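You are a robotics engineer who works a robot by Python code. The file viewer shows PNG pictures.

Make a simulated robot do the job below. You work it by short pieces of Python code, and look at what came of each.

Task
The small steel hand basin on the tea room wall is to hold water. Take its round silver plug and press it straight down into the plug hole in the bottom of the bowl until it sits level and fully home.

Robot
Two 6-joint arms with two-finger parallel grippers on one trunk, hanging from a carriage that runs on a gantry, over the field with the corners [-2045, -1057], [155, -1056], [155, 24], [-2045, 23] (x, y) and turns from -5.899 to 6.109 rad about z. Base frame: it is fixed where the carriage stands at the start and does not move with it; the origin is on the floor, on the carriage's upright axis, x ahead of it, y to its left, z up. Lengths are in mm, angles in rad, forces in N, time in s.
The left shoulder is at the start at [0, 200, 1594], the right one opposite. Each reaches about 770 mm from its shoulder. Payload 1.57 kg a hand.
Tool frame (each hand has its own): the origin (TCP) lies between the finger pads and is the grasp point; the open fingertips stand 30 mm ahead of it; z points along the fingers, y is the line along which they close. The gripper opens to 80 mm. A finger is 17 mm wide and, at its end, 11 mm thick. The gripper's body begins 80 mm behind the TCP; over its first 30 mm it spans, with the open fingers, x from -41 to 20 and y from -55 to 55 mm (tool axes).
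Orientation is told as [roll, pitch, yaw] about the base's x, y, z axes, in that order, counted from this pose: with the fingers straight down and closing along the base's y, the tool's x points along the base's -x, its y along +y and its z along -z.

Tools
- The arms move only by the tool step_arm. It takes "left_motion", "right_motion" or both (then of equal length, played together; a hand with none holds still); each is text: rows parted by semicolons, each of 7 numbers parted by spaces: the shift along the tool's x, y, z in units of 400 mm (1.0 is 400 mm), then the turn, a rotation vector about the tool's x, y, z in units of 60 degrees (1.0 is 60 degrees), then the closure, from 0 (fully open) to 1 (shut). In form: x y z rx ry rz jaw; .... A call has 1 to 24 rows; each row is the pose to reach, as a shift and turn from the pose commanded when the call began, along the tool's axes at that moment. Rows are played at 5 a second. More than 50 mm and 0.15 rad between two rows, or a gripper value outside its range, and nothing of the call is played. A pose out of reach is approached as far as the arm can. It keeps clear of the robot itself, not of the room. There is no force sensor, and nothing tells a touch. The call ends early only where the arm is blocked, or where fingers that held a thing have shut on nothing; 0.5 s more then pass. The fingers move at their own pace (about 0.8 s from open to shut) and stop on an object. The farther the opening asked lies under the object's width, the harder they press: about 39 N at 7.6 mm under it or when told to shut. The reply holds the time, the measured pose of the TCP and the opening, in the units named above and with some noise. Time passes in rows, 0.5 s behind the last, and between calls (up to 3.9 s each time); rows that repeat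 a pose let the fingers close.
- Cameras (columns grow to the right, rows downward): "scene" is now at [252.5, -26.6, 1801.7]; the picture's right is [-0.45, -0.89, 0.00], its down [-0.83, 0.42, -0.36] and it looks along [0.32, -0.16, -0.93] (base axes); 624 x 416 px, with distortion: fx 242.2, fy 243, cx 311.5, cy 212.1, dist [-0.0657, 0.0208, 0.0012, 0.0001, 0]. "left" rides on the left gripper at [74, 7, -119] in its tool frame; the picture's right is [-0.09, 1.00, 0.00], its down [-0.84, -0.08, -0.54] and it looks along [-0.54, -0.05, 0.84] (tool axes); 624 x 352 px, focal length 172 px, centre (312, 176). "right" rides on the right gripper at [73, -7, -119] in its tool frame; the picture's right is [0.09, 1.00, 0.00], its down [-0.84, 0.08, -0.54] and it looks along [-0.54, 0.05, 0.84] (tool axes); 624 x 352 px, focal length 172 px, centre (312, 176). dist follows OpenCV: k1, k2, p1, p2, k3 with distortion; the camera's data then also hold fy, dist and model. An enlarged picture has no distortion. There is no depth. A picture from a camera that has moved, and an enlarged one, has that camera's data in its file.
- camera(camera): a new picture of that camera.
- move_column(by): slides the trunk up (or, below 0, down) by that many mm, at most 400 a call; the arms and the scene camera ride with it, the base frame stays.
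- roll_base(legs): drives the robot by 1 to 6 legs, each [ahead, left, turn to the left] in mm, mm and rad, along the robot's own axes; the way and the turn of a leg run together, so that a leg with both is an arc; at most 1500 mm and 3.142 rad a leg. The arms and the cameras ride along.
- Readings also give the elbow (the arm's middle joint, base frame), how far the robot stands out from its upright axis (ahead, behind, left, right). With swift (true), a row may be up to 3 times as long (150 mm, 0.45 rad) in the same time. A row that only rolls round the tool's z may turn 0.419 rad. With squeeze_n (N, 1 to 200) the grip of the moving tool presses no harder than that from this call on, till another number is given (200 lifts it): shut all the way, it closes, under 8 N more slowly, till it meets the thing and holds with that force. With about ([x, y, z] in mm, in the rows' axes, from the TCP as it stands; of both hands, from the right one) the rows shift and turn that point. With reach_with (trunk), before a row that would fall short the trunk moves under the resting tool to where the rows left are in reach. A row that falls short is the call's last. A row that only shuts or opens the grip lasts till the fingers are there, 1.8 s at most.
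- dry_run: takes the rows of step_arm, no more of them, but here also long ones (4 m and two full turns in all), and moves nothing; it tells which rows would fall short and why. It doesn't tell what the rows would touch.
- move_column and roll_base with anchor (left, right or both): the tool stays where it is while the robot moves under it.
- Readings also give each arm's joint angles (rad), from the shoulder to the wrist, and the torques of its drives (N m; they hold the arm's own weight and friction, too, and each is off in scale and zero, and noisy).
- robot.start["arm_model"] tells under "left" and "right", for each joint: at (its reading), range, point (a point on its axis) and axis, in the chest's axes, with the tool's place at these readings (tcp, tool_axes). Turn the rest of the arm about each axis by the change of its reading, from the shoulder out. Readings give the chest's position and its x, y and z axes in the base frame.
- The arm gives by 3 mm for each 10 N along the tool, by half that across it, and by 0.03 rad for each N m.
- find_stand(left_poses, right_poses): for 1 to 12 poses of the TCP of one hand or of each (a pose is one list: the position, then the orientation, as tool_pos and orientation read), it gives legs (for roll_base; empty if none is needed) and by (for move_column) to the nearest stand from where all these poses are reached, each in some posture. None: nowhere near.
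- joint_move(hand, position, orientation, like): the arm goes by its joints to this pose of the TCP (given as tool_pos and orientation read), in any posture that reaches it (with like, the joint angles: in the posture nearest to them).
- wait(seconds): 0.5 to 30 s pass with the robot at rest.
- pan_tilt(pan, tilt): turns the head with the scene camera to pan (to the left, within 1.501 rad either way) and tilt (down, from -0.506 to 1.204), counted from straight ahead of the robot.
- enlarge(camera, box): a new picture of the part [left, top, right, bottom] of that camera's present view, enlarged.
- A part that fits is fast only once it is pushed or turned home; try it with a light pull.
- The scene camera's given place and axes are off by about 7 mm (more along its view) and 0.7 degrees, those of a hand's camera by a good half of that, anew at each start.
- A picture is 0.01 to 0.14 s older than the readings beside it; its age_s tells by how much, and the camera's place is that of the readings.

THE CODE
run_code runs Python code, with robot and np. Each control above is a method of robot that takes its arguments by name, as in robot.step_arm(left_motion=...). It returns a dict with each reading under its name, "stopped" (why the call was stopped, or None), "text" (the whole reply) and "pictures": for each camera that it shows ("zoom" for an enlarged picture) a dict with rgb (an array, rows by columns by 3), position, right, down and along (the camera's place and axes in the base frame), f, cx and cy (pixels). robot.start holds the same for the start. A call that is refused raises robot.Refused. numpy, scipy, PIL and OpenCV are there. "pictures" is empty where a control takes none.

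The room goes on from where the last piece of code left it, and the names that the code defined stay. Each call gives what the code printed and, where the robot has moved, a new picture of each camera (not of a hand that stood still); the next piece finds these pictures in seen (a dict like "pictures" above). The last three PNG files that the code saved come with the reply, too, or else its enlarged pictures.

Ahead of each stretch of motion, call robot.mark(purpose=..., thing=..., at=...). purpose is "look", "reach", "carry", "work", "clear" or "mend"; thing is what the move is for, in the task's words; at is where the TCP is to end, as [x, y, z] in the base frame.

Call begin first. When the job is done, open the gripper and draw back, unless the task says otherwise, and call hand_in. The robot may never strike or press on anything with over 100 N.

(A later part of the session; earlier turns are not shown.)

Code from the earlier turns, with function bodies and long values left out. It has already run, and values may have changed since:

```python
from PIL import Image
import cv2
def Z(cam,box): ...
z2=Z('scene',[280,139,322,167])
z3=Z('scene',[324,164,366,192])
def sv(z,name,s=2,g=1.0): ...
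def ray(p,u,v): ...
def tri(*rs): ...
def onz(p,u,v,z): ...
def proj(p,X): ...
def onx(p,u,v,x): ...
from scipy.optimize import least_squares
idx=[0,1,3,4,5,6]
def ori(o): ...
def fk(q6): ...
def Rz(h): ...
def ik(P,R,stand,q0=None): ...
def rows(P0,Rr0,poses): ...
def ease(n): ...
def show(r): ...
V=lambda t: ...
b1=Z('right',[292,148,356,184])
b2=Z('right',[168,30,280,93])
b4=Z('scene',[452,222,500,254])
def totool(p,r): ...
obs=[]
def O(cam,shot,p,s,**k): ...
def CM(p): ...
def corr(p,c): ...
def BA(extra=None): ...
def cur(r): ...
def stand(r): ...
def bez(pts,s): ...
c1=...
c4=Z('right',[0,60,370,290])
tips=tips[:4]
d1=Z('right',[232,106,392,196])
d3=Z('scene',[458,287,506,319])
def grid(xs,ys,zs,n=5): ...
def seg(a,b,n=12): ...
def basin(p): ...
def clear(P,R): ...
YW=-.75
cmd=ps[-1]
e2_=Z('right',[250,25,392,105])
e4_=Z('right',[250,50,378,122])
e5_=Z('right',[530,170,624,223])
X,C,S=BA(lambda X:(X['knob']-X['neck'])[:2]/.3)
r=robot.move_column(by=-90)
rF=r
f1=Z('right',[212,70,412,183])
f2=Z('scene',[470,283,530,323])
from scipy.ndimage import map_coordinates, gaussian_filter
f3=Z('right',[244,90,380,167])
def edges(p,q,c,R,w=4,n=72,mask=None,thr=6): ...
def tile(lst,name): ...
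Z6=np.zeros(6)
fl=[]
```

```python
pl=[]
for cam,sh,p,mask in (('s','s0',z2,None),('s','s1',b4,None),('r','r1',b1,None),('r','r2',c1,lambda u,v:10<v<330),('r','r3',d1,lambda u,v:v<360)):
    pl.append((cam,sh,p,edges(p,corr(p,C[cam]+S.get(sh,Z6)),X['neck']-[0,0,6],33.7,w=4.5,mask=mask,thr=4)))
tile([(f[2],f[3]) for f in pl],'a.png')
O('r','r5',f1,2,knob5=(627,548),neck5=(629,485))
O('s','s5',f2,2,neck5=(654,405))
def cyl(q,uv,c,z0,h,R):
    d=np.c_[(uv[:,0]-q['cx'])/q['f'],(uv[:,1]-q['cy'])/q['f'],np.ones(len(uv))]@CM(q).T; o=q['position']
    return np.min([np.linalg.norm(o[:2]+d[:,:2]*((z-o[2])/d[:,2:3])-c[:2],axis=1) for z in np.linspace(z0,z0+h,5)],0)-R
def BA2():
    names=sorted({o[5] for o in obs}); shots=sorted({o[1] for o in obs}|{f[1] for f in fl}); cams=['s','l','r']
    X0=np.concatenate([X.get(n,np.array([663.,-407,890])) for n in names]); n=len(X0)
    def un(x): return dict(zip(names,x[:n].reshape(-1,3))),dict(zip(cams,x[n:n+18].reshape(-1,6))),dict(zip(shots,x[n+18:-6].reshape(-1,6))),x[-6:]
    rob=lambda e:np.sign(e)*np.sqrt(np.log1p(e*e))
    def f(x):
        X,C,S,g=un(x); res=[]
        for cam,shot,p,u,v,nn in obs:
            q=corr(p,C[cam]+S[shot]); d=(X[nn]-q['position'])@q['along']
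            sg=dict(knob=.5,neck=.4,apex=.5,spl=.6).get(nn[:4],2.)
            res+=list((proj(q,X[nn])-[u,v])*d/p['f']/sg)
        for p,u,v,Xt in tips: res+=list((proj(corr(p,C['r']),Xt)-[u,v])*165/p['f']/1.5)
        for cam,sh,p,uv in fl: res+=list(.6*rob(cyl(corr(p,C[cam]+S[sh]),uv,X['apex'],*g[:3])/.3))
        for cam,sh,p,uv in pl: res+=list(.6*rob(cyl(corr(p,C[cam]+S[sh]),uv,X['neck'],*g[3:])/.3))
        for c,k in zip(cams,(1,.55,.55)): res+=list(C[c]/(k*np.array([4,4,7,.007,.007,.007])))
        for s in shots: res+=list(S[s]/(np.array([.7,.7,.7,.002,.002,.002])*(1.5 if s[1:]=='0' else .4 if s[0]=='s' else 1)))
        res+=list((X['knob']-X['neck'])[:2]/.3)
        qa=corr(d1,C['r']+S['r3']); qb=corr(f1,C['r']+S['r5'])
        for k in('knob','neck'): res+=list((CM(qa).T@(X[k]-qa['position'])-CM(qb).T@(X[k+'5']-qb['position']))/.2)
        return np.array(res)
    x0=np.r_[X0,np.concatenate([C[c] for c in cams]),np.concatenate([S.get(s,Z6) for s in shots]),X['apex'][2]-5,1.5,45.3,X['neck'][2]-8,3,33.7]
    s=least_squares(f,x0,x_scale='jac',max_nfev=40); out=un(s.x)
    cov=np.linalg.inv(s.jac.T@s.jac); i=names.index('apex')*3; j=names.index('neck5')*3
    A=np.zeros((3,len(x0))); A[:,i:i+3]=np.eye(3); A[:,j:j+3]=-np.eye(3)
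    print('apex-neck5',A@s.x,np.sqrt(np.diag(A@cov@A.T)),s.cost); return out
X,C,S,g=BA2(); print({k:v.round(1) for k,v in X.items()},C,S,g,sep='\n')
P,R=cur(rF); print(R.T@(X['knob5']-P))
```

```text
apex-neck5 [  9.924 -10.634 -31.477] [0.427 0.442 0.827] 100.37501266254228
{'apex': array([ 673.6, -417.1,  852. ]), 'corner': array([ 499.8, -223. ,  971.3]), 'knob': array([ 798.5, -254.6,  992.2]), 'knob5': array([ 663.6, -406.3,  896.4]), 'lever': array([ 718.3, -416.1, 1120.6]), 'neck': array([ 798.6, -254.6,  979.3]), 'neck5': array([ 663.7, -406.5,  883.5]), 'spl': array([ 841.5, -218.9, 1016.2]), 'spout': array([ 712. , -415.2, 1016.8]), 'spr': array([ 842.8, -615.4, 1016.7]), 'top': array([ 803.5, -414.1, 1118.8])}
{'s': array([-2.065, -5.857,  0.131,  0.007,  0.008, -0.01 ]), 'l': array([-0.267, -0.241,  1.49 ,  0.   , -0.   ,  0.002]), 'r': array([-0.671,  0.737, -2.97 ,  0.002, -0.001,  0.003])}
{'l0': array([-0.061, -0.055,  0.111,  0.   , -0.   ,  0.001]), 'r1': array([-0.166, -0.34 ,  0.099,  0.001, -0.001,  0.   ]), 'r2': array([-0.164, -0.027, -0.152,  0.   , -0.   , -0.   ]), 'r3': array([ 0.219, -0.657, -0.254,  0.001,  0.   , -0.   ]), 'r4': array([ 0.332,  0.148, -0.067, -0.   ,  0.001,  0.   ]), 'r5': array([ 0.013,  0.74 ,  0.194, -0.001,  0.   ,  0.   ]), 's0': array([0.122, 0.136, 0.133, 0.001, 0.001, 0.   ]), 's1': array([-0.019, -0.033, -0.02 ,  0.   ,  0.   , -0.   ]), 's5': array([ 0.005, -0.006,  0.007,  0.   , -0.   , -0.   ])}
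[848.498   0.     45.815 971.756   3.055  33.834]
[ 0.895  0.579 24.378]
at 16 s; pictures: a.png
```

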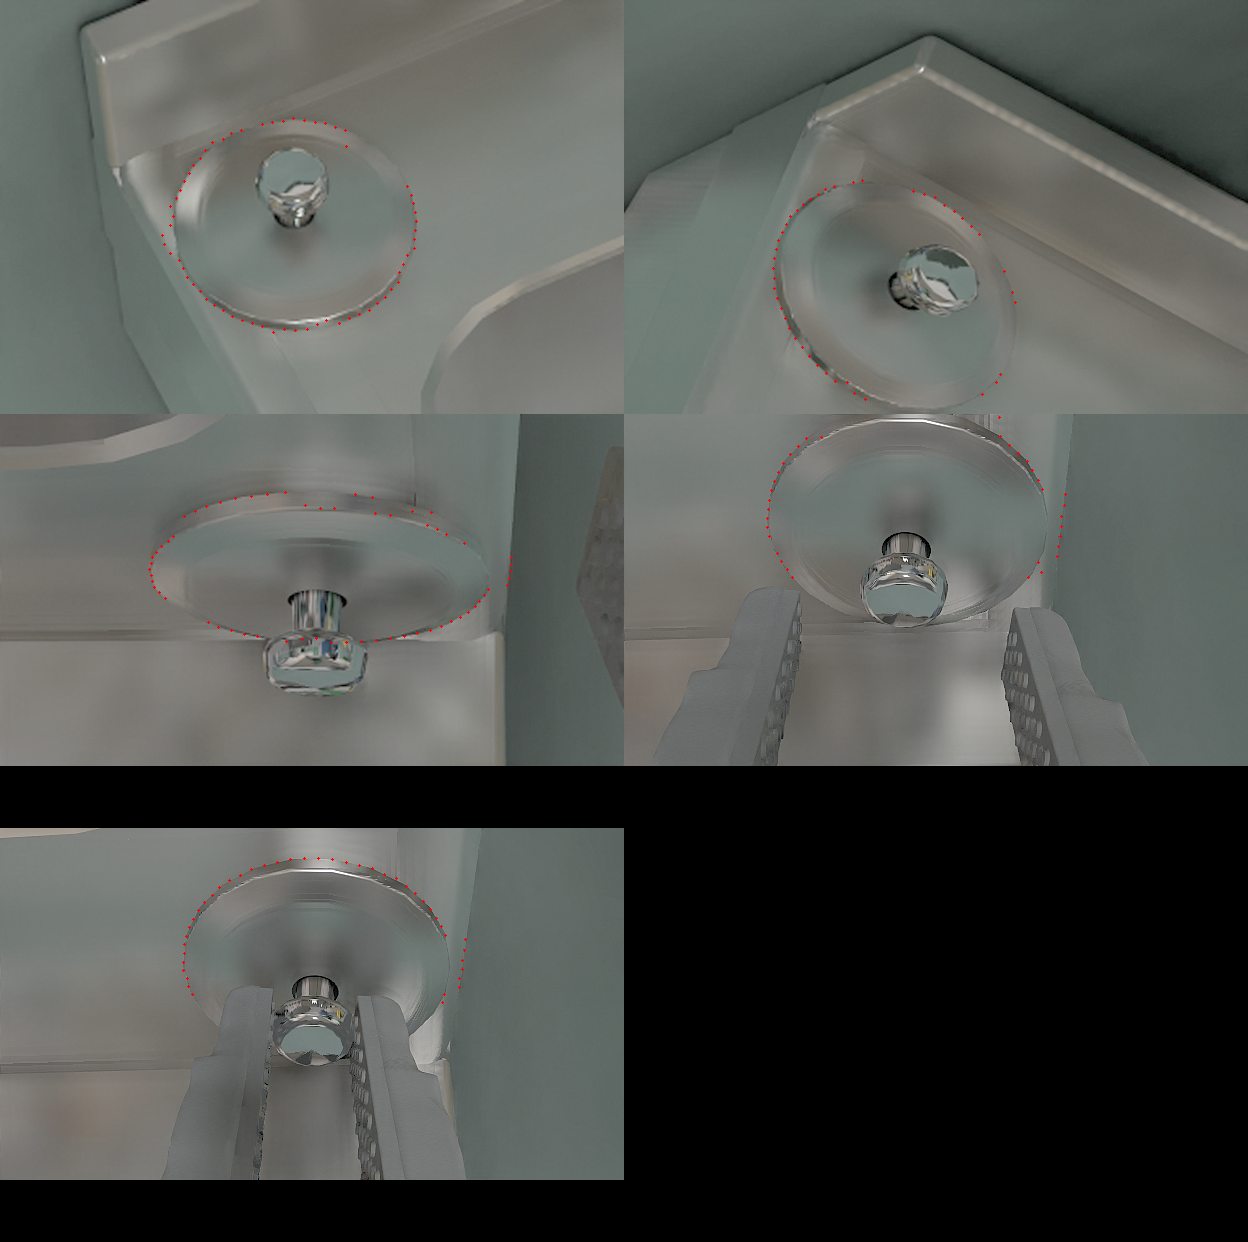

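```python
Pc,Rc,_=cmd; Pc=Pc-[0,0,90]
NT=R.T@(X['neck5']-P); N0=Pc+Rc@NT
off=X['apex']-X['neck5']; N1=N0+[off[0],off[1],-14]
ps=[]
for s in ease(4):
    Rr=ori([0,-.42+.017*s,YW]); ps.append((bez([N0,N1+[0,0,8],N1],s)-Rr@NT,Rr,1.))
robot.mark(purpose='carry',thing='round silver plug',at=[float(x) for x in ps[-1][0]])
r=robot.step_arm(right_motion=rows(Pc,Rc,ps)); show(r); rG=r; cmd=ps[-1]; print(cmd[0])
qb=corr(f1,C['r']+S['r5']); NC=CM(qb).T@(X['neck5']-qb['position'])
def measure():
    p=Z('right',[232,90,392,180]); q=corr(p,C['r'])
    uv=edges(p,q,np.r_[X['apex'][:2],g[0]],g[2],mask=lambda u,v:v<470 and (v<430 or u<380 or u>880))
    s=least_squares(lambda x:cyl(q,uv,x,x[2],0,g[2]),np.r_[X['apex'][:2],g[0]],loss='cauchy',f_scale=.3)
    N=q['position']+CM(q)@NC; print('flange',s.x,'neck',N,'diff',s.x-N,len(uv),np.median(abs(s.fun)))
    p2=Z('scene',[470,283,530,323]); sv(p,'a.png',2,.55); sv(p2,'b.png',2,.55)
    q2=corr(p2,C['s']+S['s5']); print('axis in scene',[(h,(2*proj(q2,np.r_[X['apex'][:2],g[0]+h])).round(0)) for h in (10,15,20,25)])
    return p,p2
g1,g2=measure()
```

```text
stopped None
t 17.4
right_tool_pos [667.5, -410.3, 903.2]
right_orientation [-0.007, -0.402, -0.747]
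right_opening 19.0
right_joint angles [1.585, 0.298, 0.0, 0.915, -0.119, -0.82, 0.271]
right_joint torques [0.6, 8.68, -0.43, 3.47, -0.05, 0.38, -0.14]
robot x, y, heading [150.1, -83.2, 1.041]
chest position [148.0, -80.5, 1503.9]
[ 667.367 -411.547  904.155]
{'position': array([ 579.4, -339. ,  983.5]), 'right': array([ 0.616,  0.787, -0.043]), 'down': array([ 0.464, -0.318,  0.827]), 'along': array([ 0.637, -0.529, -0.561]), 'f': np.float64(669.9), 'cx': np.float64(312.0), 'cy': np.float64(335.9), 'age_s': np.float64(0.126)} (352, 624, 3)
flange [ 672.863 -418.343  846.855] neck [ 673.041 -418.642  867.245] diff [ -0.177   0.3   -20.391] 42 0.11857654933847783
{'position': array([ 298.7,  124.8, 1711.6]), 'right': array([ 0.544, -0.839,  0.   ]), 'down': array([-0.782, -0.507, -0.362]), 'along': array([ 0.304,  0.197, -0.932]), 'f': np.float64(2291.8), 'cx': np.float64(-1543.8), 'cy': np.float64(-683.4), 'age_s': np.float64(0.118)} (414, 624, 3)
axis in scene [(10, array([620., 391.])), (15, array([642., 390.])), (20, array([664., 390.])), (25, array([687., 389.]))]
at 17 s; pictures: scene, right, a.png, b.png
```

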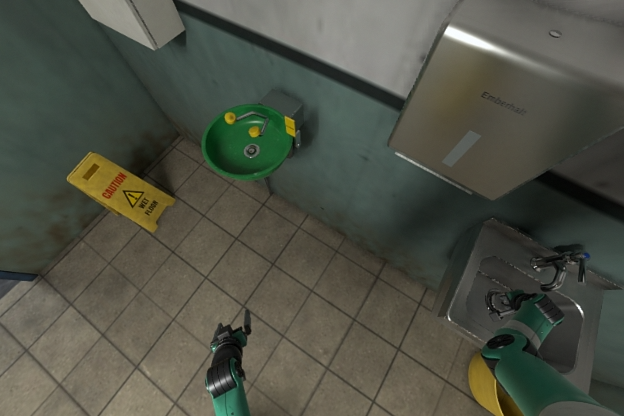

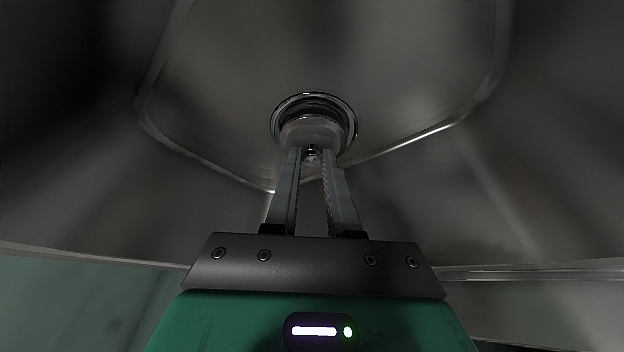

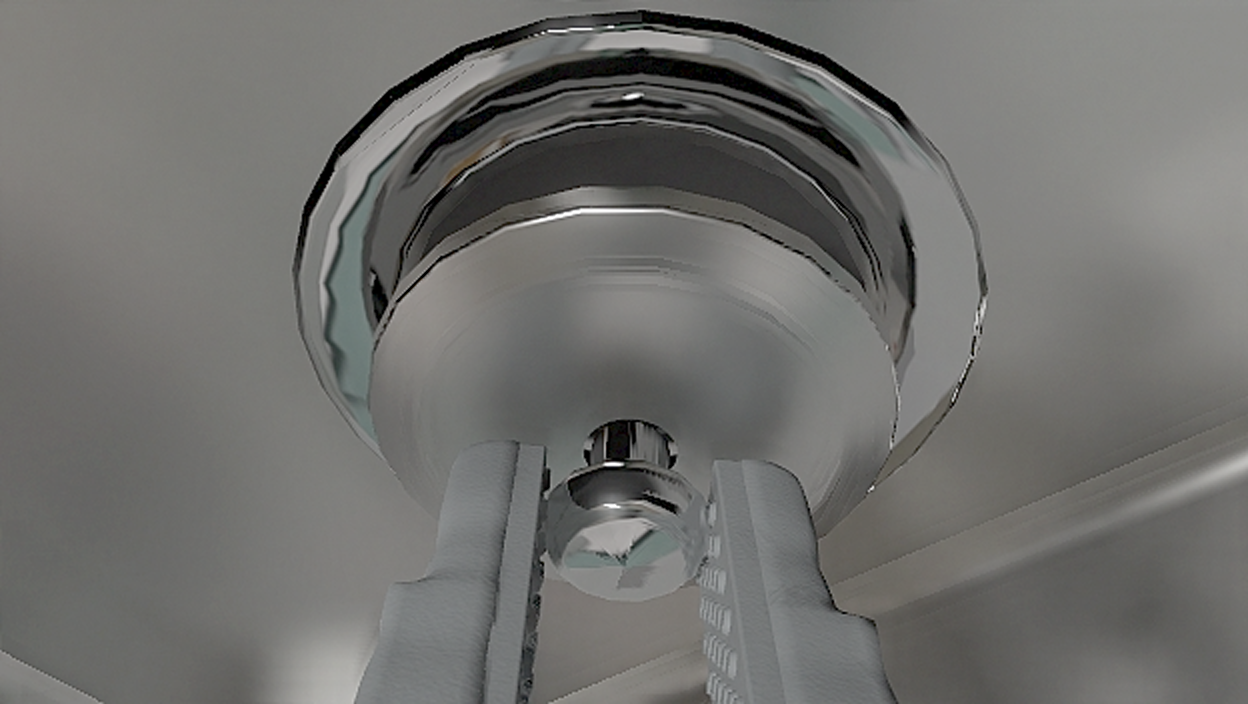

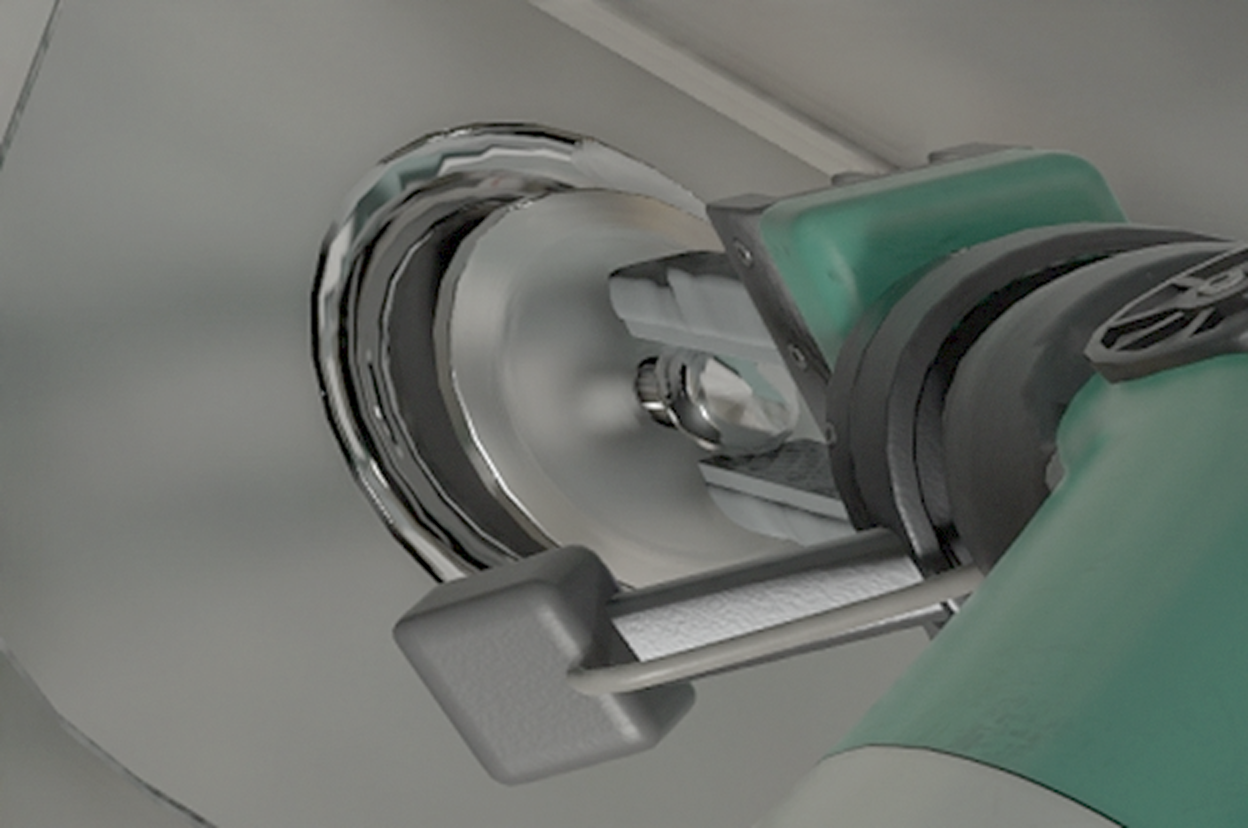

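```python
Pc,Rc,_=cmd; Pal=Pc.copy(); fw=np.array([np.cos(YW),np.sin(YW),0])
def at_depth(d): return Pal+np.array([-.1,.2,0])*min(1,max(d,0)/5)+[0,0,-d]+fw*.1*max(0,d-9)
ps=[(at_depth(d),Rc,1.) for d in (2,4.5,7,9.5,12,14,16,17.5)]
robot.mark(purpose='work',thing='round silver plug',at=[float(x) for x in at_depth(10)])
r=robot.step_arm(right_motion=rows(Pc,Rc,ps)); show(r); rH=r; cmd=ps[-1]; print(cmd[0])
def force(r,r0):
    q=np.array(r['right_joint angles'])[idx]; J=np.stack([(fk(q+1e-4*e)[0]+fk(q+1e-4*e)[1]@NT-fk(q)[0]-fk(q)[1]@NT)/1e-4 for e in np.eye(6)],1)/1000
    dt=(np.array(r['right_joint torques'])-r0['right_joint torques'])[idx]
    return Rz(1.043)@np.linalg.lstsq(J.T,dt,rcond=None)[0]
print('force',force(r,rG)); h1,h2=measure()
```

```text
stopped None
t 19.5
right_tool_pos [668.6, -410.7, 892.0]
right_orientation [-0.004, -0.407, -0.751]
right_opening 19.0
right_joint angles [1.581, 0.337, 0.0, 0.791, -0.134, -0.733, 0.297]
right_joint torques [-0.01, 6.08, -0.25, 0.77, 0.16, 0.47, -0.22]
robot x, y, heading [150.0, -83.2, 1.041]
chest position [148.0, -80.5, 1504.1]
[ 667.889 -411.927  886.655]
force [  7.305  -3.444 -18.694]
{'position': array([ 579.7, -338. ,  971.6]), 'right': array([ 0.618,  0.786, -0.042]), 'down': array([ 0.46 , -0.318,  0.829]), 'along': array([ 0.638, -0.531, -0.557]), 'f': np.float64(669.9), 'cx': np.float64(312.0), 'cy': np.float64(335.9), 'age_s': np.float64(0.109)} (352, 624, 3)
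flange [ 672.941 -417.449  848.051] neck [ 673.711 -418.045  855.923] diff [-0.77   0.596 -7.871] 42 0.07680705665679355
{'position': array([ 298.7,  124.8, 1711.8]), 'right': array([ 0.544, -0.839,  0.   ]), 'down': array([-0.782, -0.507, -0.362]), 'along': array([ 0.304,  0.197, -0.932]), 'f': np.float64(2291.8), 'cx': np.float64(-1543.8), 'cy': np.float64(-683.4), 'age_s': np.float64(0.1)} (414, 624, 3)
axis in scene [(10, array([620., 391.])), (15, array([642., 390.])), (20, array([664., 390.])), (25, array([686., 389.]))]
at 19 s; pictures: scene, right, a.png, b.png
```

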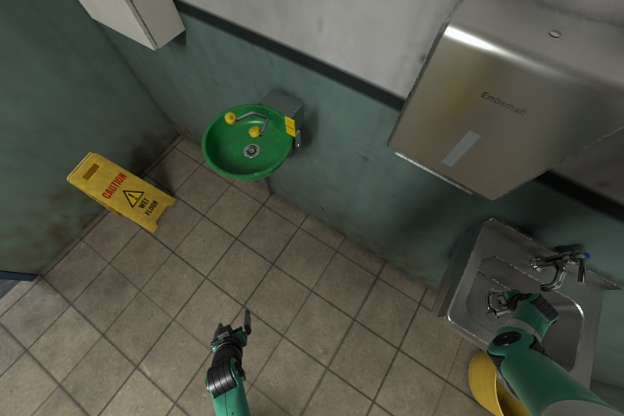

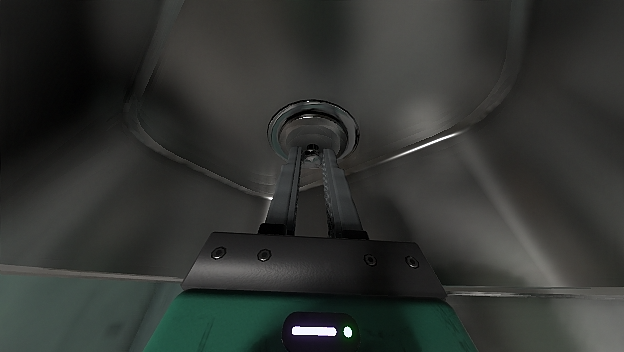

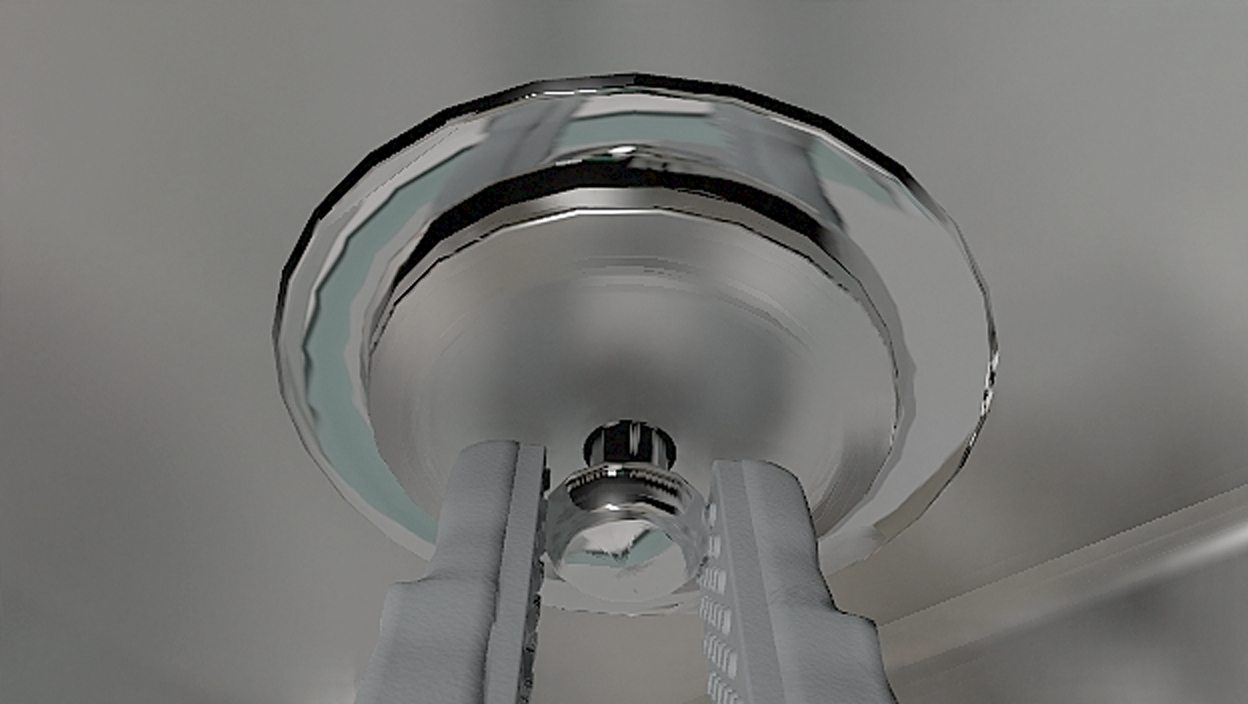

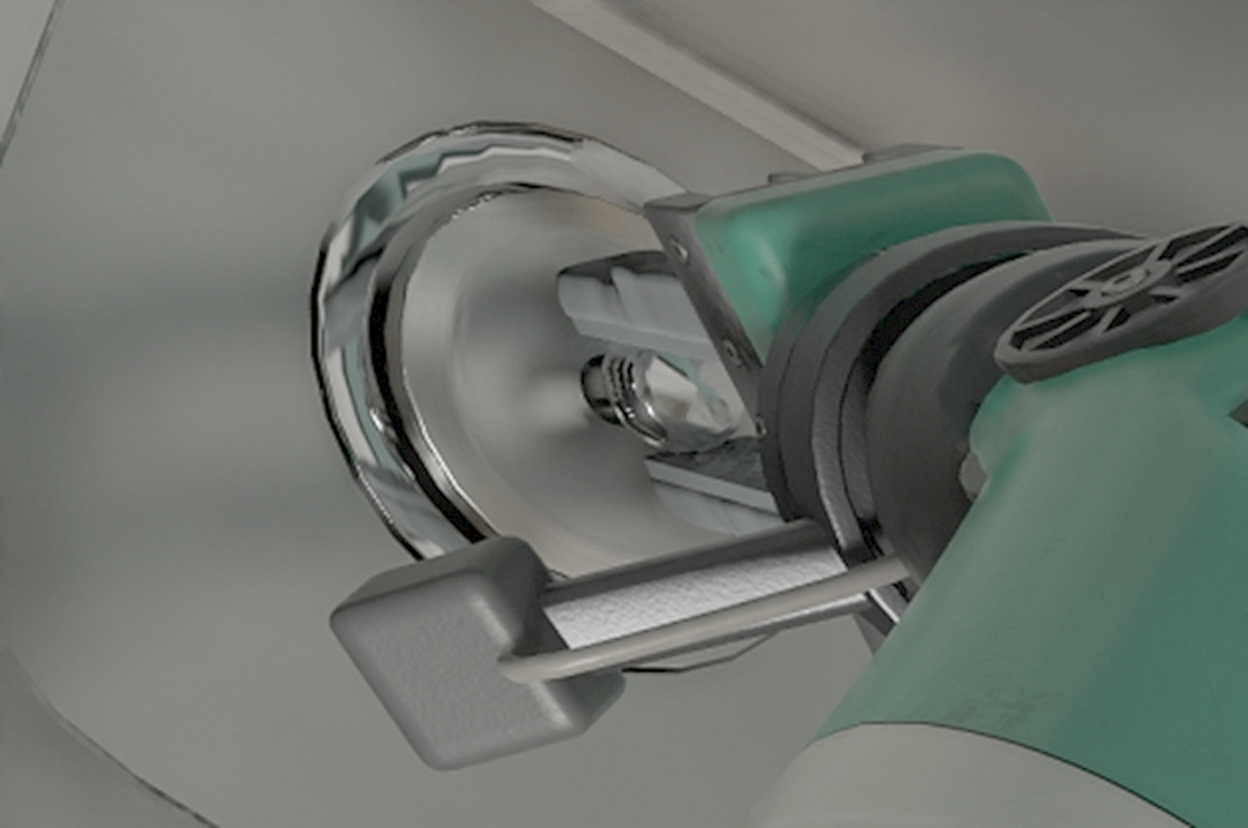

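```python
Pc,Rc,_=cmd
ps=[(Pc-[0,0,d],Rc,1.) for d in (2,4,5.5)]
robot.mark(purpose='work',thing='round silver plug',at=[668.,-411.,891.])
r=robot.step_arm(right_motion=rows(Pc,Rc,ps)); show(r); rI=r; cmd=ps[-1]; print(cmd[0])
print('force',force(r,rG)); i1,i2=measure()
```

```text
stopped None
t 20.4
right_tool_pos [669.7, -412.3, 888.1]
right_orientation [-0.007, -0.41, -0.751]
right_opening 19.0
right_joint angles [1.581, 0.358, 0.0, 0.733, -0.141, -0.693, 0.305]
right_joint torques [-1.06, 3.55, -0.12, -0.98, 0.61, 0.08, -0.3]
robot x, y, heading [150.1, -83.2, 1.041]
chest position [148.1, -80.9, 1504.1]
[ 667.889 -411.927  881.155]
force [  9.653  -2.14  -26.758]
{'position': array([ 581.1, -338.8,  967. ]), 'right': array([ 0.62 ,  0.784, -0.042]), 'down': array([ 0.458, -0.317,  0.831]), 'along': array([ 0.638, -0.534, -0.555]), 'f': np.float64(669.9), 'cx': np.float64(312.0), 'cy': np.float64(335.9), 'age_s': np.float64(0.108)} (352, 624, 3)
flange [ 672.679 -417.315  847.813] neck [ 675.11  -419.327  851.666] diff [-2.431  2.012 -3.853] 41 0.09323415490717224
{'position': array([ 298.8,  124.5, 1711.8]), 'right': array([ 0.543, -0.839,  0.001]), 'down': array([-0.782, -0.507, -0.362]), 'along': array([ 0.304,  0.197, -0.932]), 'f': np.float64(2291.8), 'cx': np.float64(-1543.8), 'cy': np.float64(-683.4), 'age_s': np.float64(0.099)} (414, 624, 3)
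axis in scene [(10, array([614., 389.])), (15, array([635., 389.])), (20, array([657., 388.])), (25, array([680., 388.]))]
at 20 s; pictures: scene, right, a.png, b.png
```

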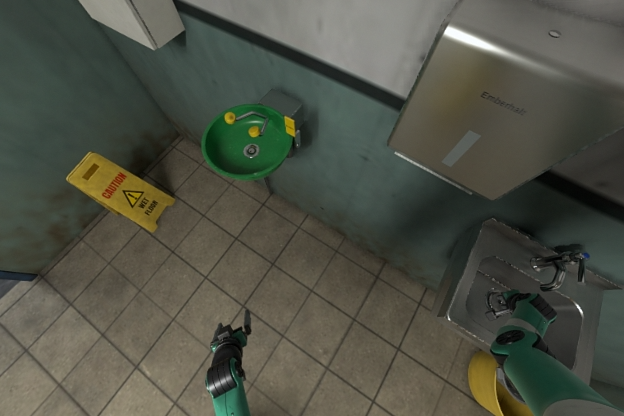

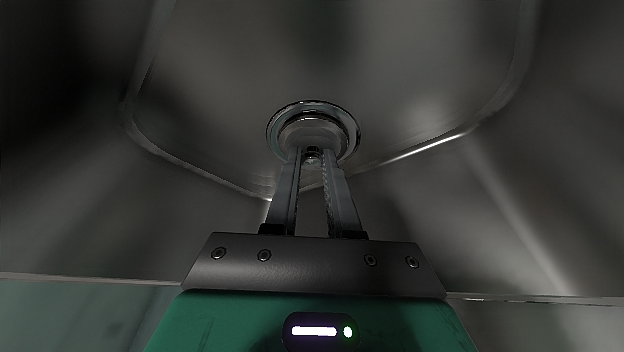

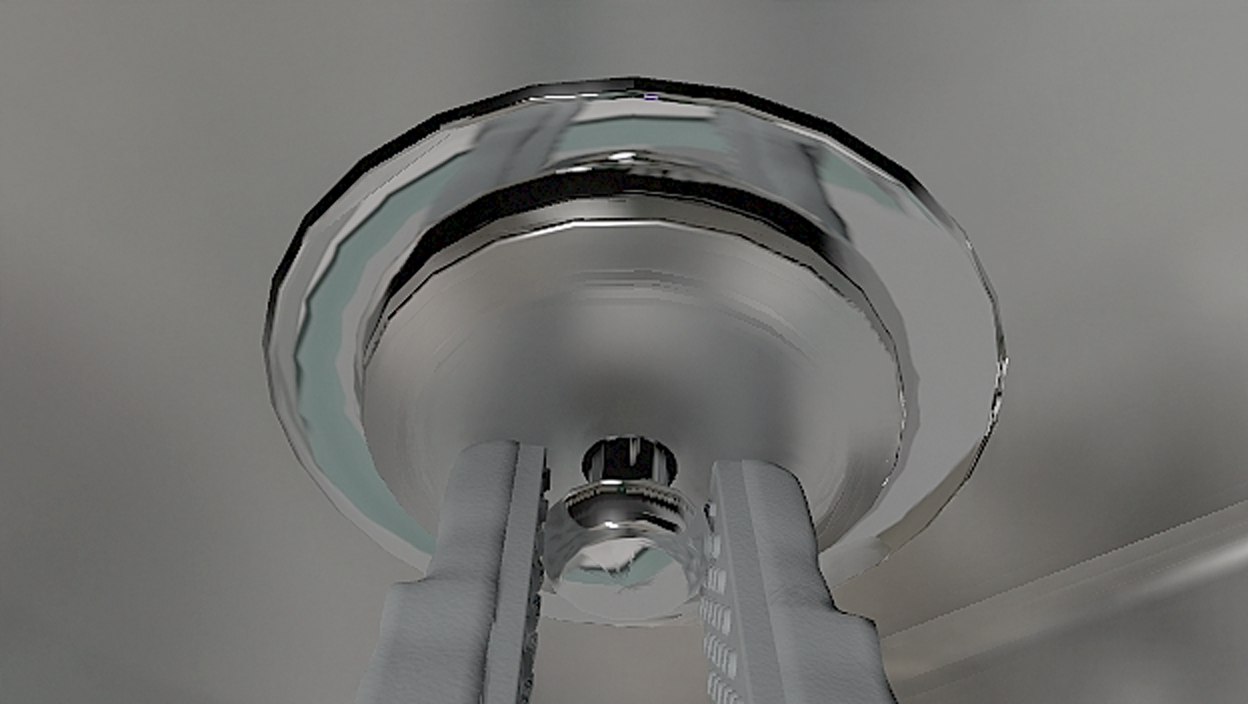

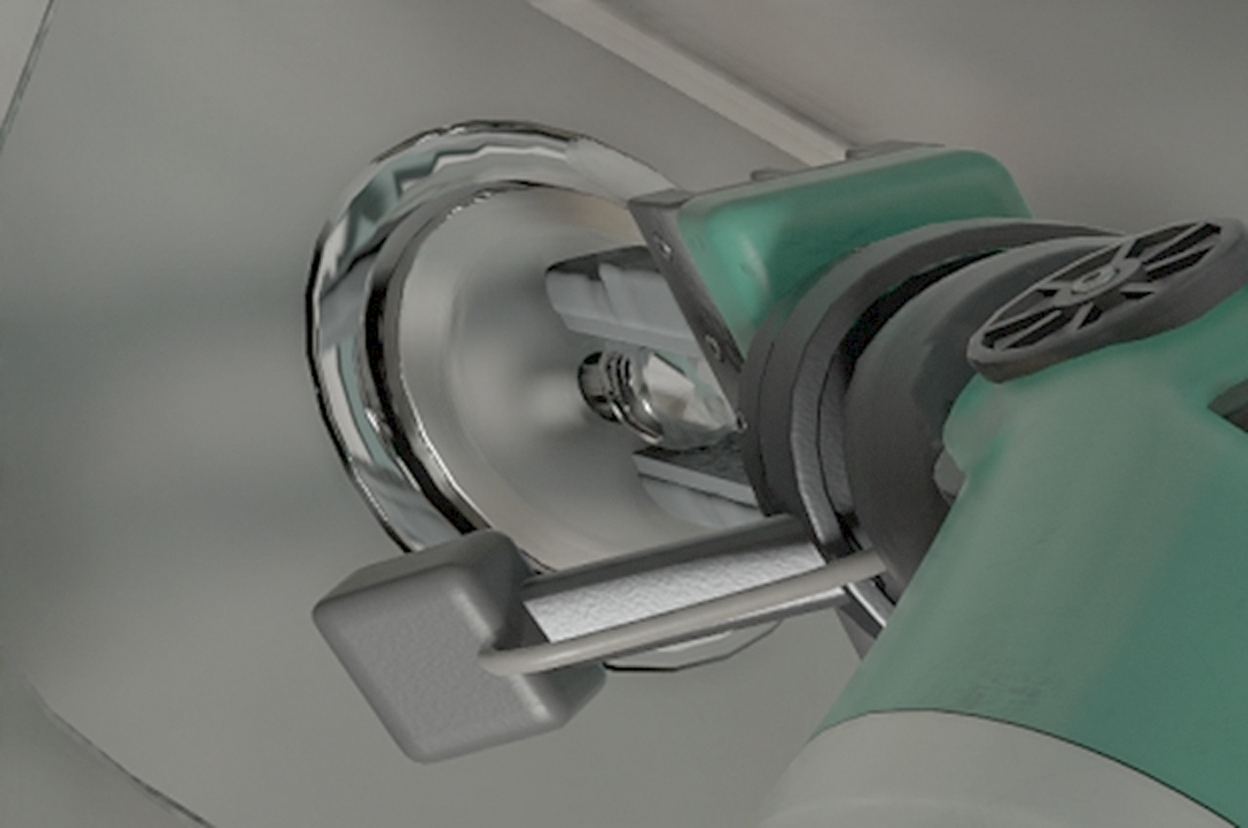

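```python
Pc,Rc,_=cmd
Pn=Pal+[2.2,-1.7,-16.5]; Pu=Pn+[0,0,1.6]
ps=[(Pc+(Pu-Pc)*s,Rc,1.) for s in (.35,.7,.9,1.)]
robot.mark(purpose='work',thing='round silver plug',at=[float(x) for x in Pu])
r=robot.step_arm(right_motion=rows(Pc,Rc,ps)); show(r); rJ=r; cmd=ps[-1]; print(cmd[0])
print('force',force(r,rG)); j1,j2=measure()
```

```text
stopped None
t 21.4
right_tool_pos [670.2, -411.9, 889.5]
right_orientation [-0.003, -0.402, -0.752]
right_opening 19.0
right_joint angles [1.585, 0.361, 0.0, 0.74, -0.129, -0.71, 0.293]
right_joint torques [0.36, 9.41, -0.4, 3.61, 0.02, 0.24, -0.22]
robot x, y, heading [150.1, -83.2, 1.041]
chest position [148.0, -80.5, 1503.8]
[ 669.567 -413.247  889.255]
force [-0.559  1.026  2.73 ]
{'position': array([ 582.6, -338.3,  969.8]), 'right': array([ 0.618,  0.785, -0.039]), 'down': array([ 0.462, -0.323,  0.826]), 'along': array([ 0.636, -0.529, -0.562]), 'f': np.float64(669.9), 'cx': np.float64(312.0), 'cy': np.float64(335.9), 'age_s': np.float64(0.124)} (352, 624, 3)
flange [ 673.782 -416.282  848.93 ] neck [ 676.211 -417.786  853.42 ] diff [-2.429  1.504 -4.489] 41 0.07992223511113394
{'position': array([ 298.7,  124.8, 1711.5]), 'right': array([ 0.544, -0.839,  0.   ]), 'down': array([-0.782, -0.507, -0.362]), 'along': array([ 0.304,  0.197, -0.932]), 'f': np.float64(2291.8), 'cx': np.float64(-1543.8), 'cy': np.float64(-683.4), 'age_s': np.float64(0.115)} (414, 624, 3)
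axis in scene [(10, array([621., 391.])), (15, array([643., 391.])), (20, array([665., 390.])), (25, array([688., 390.]))]
at 21 s; pictures: scene, a.png, b.png
```

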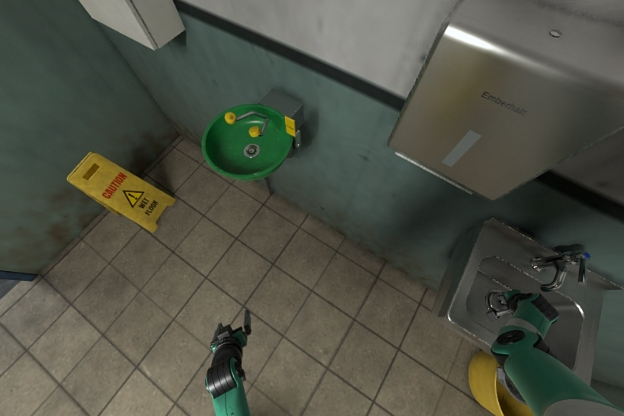

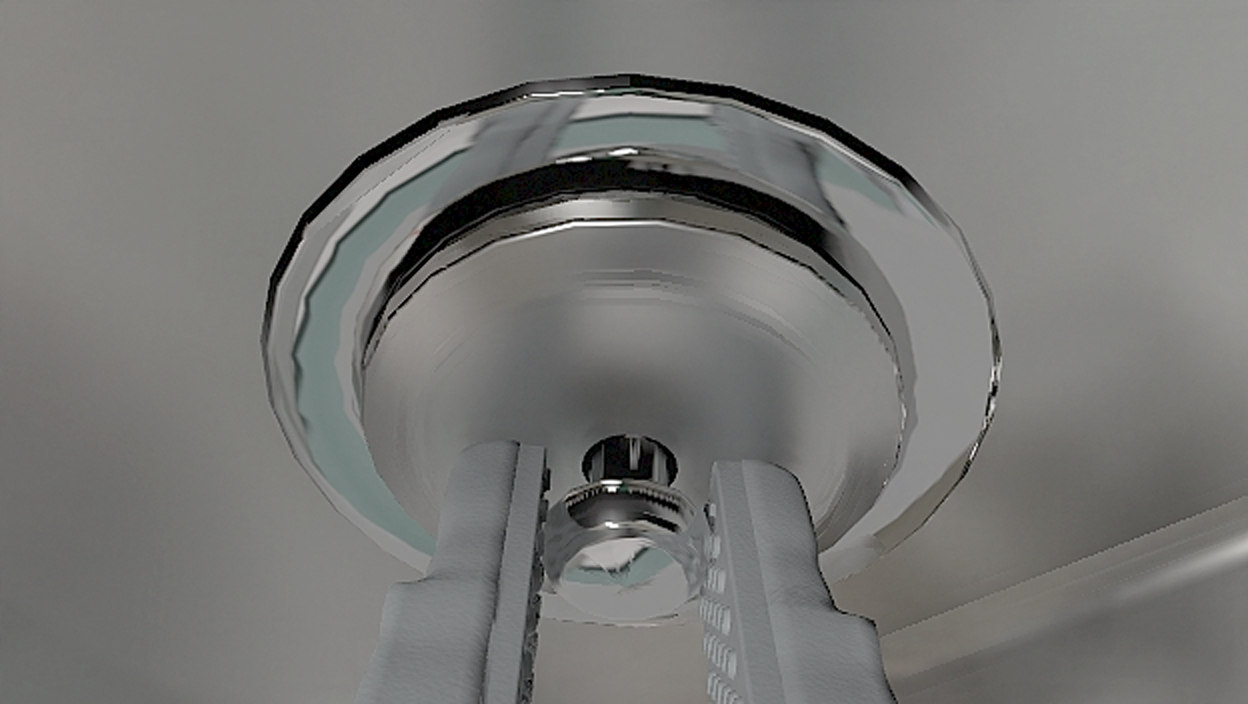

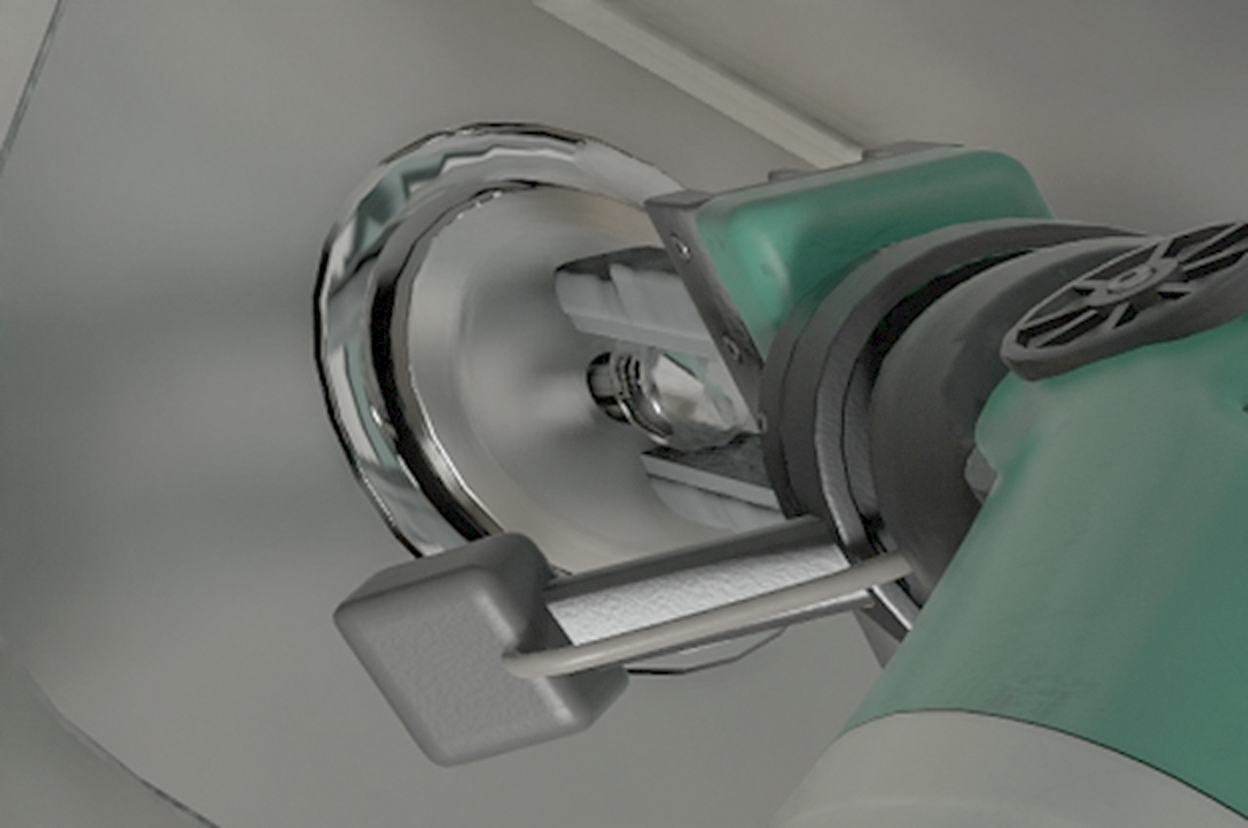

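```python
Pc,Rc,_=cmd
ps=[(Pc+[0,0,d],Rc,1.) for d in (.8,1.5)]
robot.mark(purpose='work',thing='round silver plug',at=[float(x) for x in ps[-1][0]])
r=robot.step_arm(right_motion=rows(Pc,Rc,ps)); show(r); rK=r; cmd=ps[-1]; print(cmd[0])
print('force',force(r,rG)); k1,k2=measure()
```

```text
stopped None
t 22.1
right_tool_pos [670.3, -412.3, 891.4]
right_orientation [-0.003, -0.402, -0.752]
right_opening 19.0
right_joint angles [1.585, 0.354, 0.0, 0.759, -0.127, -0.724, 0.29]
right_joint torques [0.23, 7.95, -0.24, 3.23, 0.01, 0.26, -0.22]
robot x, y, heading [150.1, -83.2, 1.041]
chest position [148.0, -80.5, 1503.9]
[ 669.567 -413.247  890.755]
force [-0.368  1.189 -0.046]
{'position': array([ 582.8, -339. ,  971.3]), 'right': array([ 0.619,  0.784, -0.04 ]), 'down': array([ 0.462, -0.322,  0.826]), 'along': array([ 0.635, -0.53 , -0.562]), 'f': np.float64(669.9), 'cx': np.float64(312.0), 'cy': np.float64(335.9), 'age_s': np.float64(0.124)} (352, 624, 3)
flange [ 673.597 -416.637  848.473] neck [ 676.239 -418.731  854.953] diff [-2.642  2.093 -6.481] 43 0.09794731789962441
{'position': array([ 298.7,  124.8, 1711.6]), 'right': array([ 0.544, -0.839,  0.   ]), 'down': array([-0.782, -0.507, -0.362]), 'along': array([ 0.304,  0.197, -0.932]), 'f': np.float64(2291.8), 'cx': np.float64(-1543.8), 'cy': np.float64(-683.4), 'age_s': np.float64(0.115)} (414, 624, 3)
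axis in scene [(10, array([621., 391.])), (15, array([643., 390.])), (20, array([665., 390.])), (25, array([687., 390.]))]
at 22 s; pictures: scene, a.png, b.png
```

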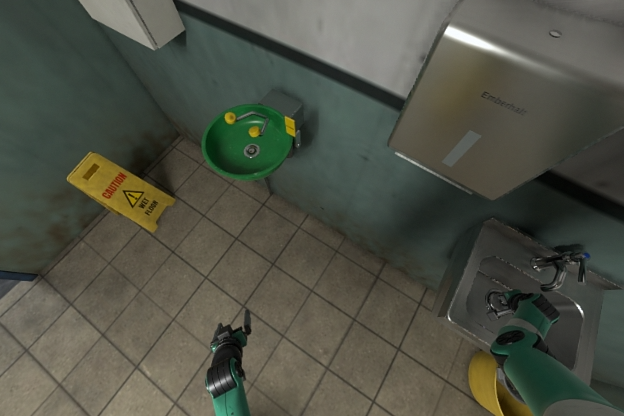

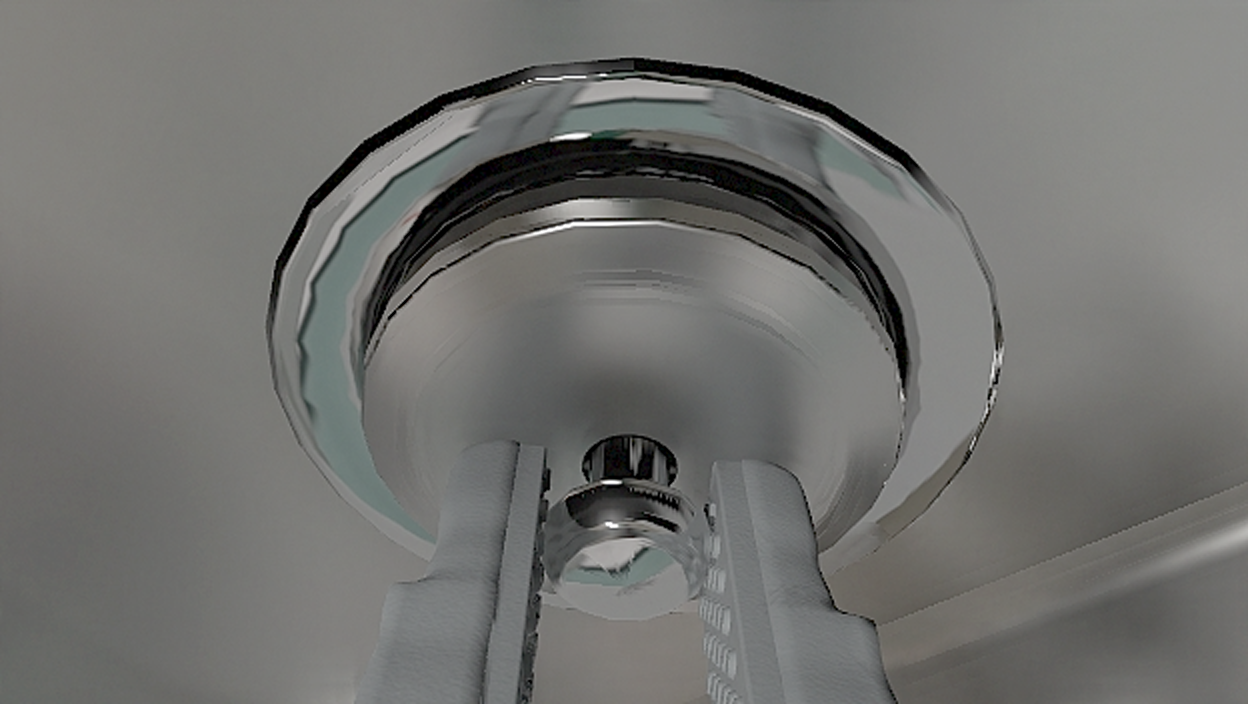

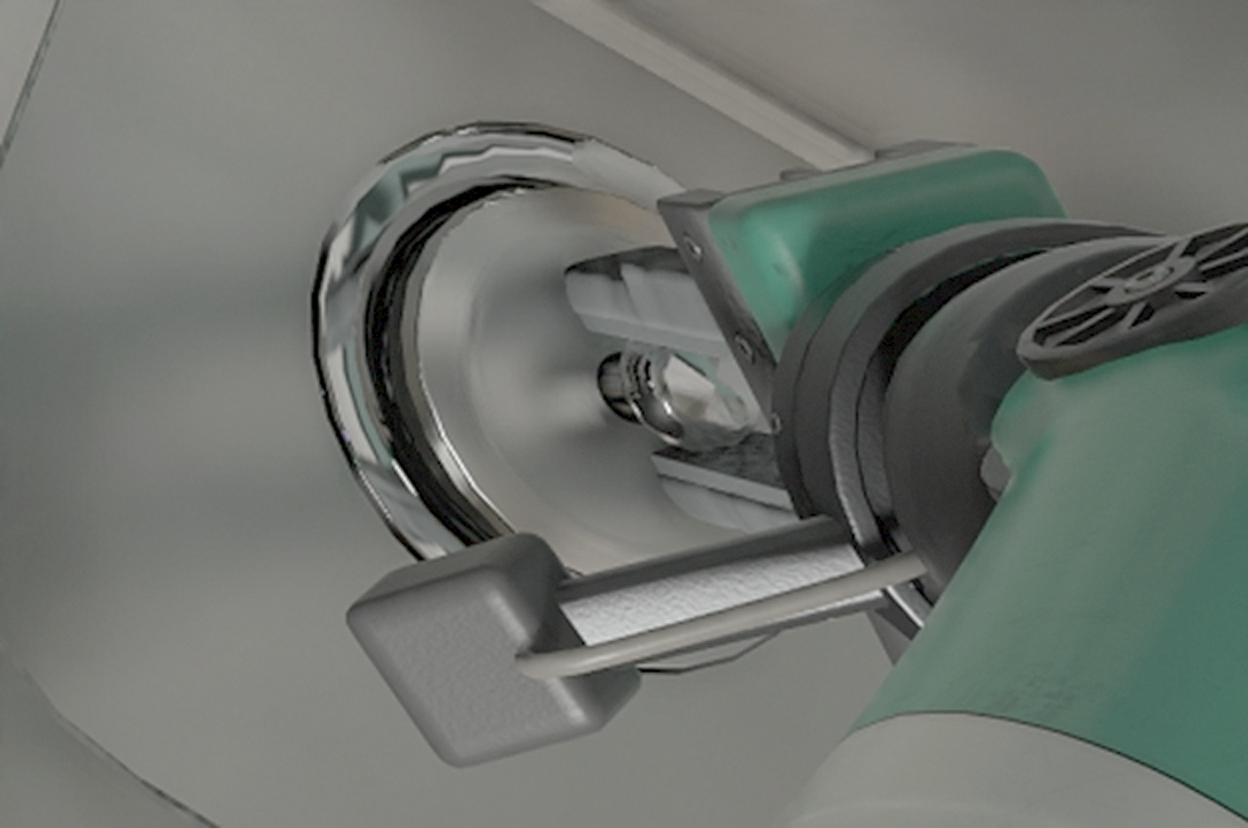

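```python
def fitc(views,z,R):
    def f(x): return np.concatenate([cyl(q,np.array(uv)/s,x,x[2],0,x[3]) for q,s,uv in views])
    s=least_squares(f,[*X['apex'][:2],z,R],loss='cauchy',f_scale=.3); return s.x,np.median(abs(s.fun))
from scipy import ndimage as ndi
vo=[];vi=[]
for cam,sh,p in (('s','s0',z3),('s','s1',d3),('r','r1',b2),('r','r4',e4_)):
    q=corr(p,C[cam]+S[sh]); gimg=(255*(p['rgb']/255.)**.55).mean(2); m=ndi.binary_opening(gaussian_filter(gimg,.5)<98,iterations=2)
    lab,n=ndi.label(m); u,v=proj(q,X['apex']+[0,25,-4]).astype(int); m=lab==lab[v,u]
    cs,_=cv2.findContours(m.astype(np.uint8),cv2.RETR_LIST,cv2.CHAIN_APPROX_NONE); cs=sorted(cs,key=len)[::-1]
    vo.append((q,1,cs[0][::5,0]+.5)); vi.append((q,1,cs[1][::5,0]+.5))
for V_,R_ in ((vo,30),(vi,20)):
    s=least_squares(lambda x:np.concatenate([cyl(q,uv,X['apex'],x[0],0,x[1]) for q,_,uv in V_]),[848,R_],loss='cauchy',f_scale=.3); print('z,R',s.x,np.median(abs(s.fun)))
# deck height from the tap's foot and the splashback's foot
q=corr(c4,C['r']+S['r2']); pts=np.array([(489,222),(497,206),(520,199),(555,202),(590,218),(617,241),(629,265)])/2
s=least_squares(lambda x:cyl(q,pts,np.array([x[2],-414.3]),x[0],0,x[1]),[968,25,803]); print('tap foot',s.x)
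print('bowl edge vertex',tri(ray(corr(b1,C['r']+S['r1']),228/2,97/2),ray(corr(c4,C['r']+S['r2']),795/2,126/2)))
for n,rr in zip('GHIJK',(rG,rH,rI,rJ,rK)):
    p,Rr,_=fk(np.array(rr['right_joint angles'])[idx]); print(n,Rz(1.043)@(p+Rr@NT)+[148,-80.5,1504])
ims=[cv2.resize((255*(p['rgb'][20:200,120:510]/255.)**.45).astype(np.uint8),None,fx=2,fy=2,interpolation=cv2.INTER_CUBIC) for p in (h1,i1,j1,k1)]
Image.fromarray(np.vstack([np.hstack(ims[:2]),np.hstack(ims[2:])])).save('a.png')
k3=Z('right',[280,94,348,132]); sv(k3,'b.png',2,.45)
```

```text
z,R [848.662  30.682] 0.1405502766069553
z,R [850.892  20.344] 0.132780593541856
tap foot [973.454  23.907 801.294]
bowl edge vertex (array([ 753.1, -294.1,  973.7]), [6.8, 6.8])
G [ 673.43  -418.14   868.253]
H [ 675.008 -417.842  856.221]
I [ 676.314 -418.745  852.146]
J [ 676.455 -419.027  853.636]
K [ 675.766 -418.627  854.819]
{'position': array([ 582.8, -339. ,  971.3]), 'right': array([ 0.619,  0.784, -0.04 ]), 'down': array([ 0.462, -0.322,  0.826]), 'along': array([ 0.635, -0.53 , -0.562]), 'f': np.float64(1576.2), 'cx': np.float64(293.6), 'cy': np.float64(754.1), 'age_s': np.float64(0.124)} (352, 624, 3)
at 22 s; pictures: a.png, b.png
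```

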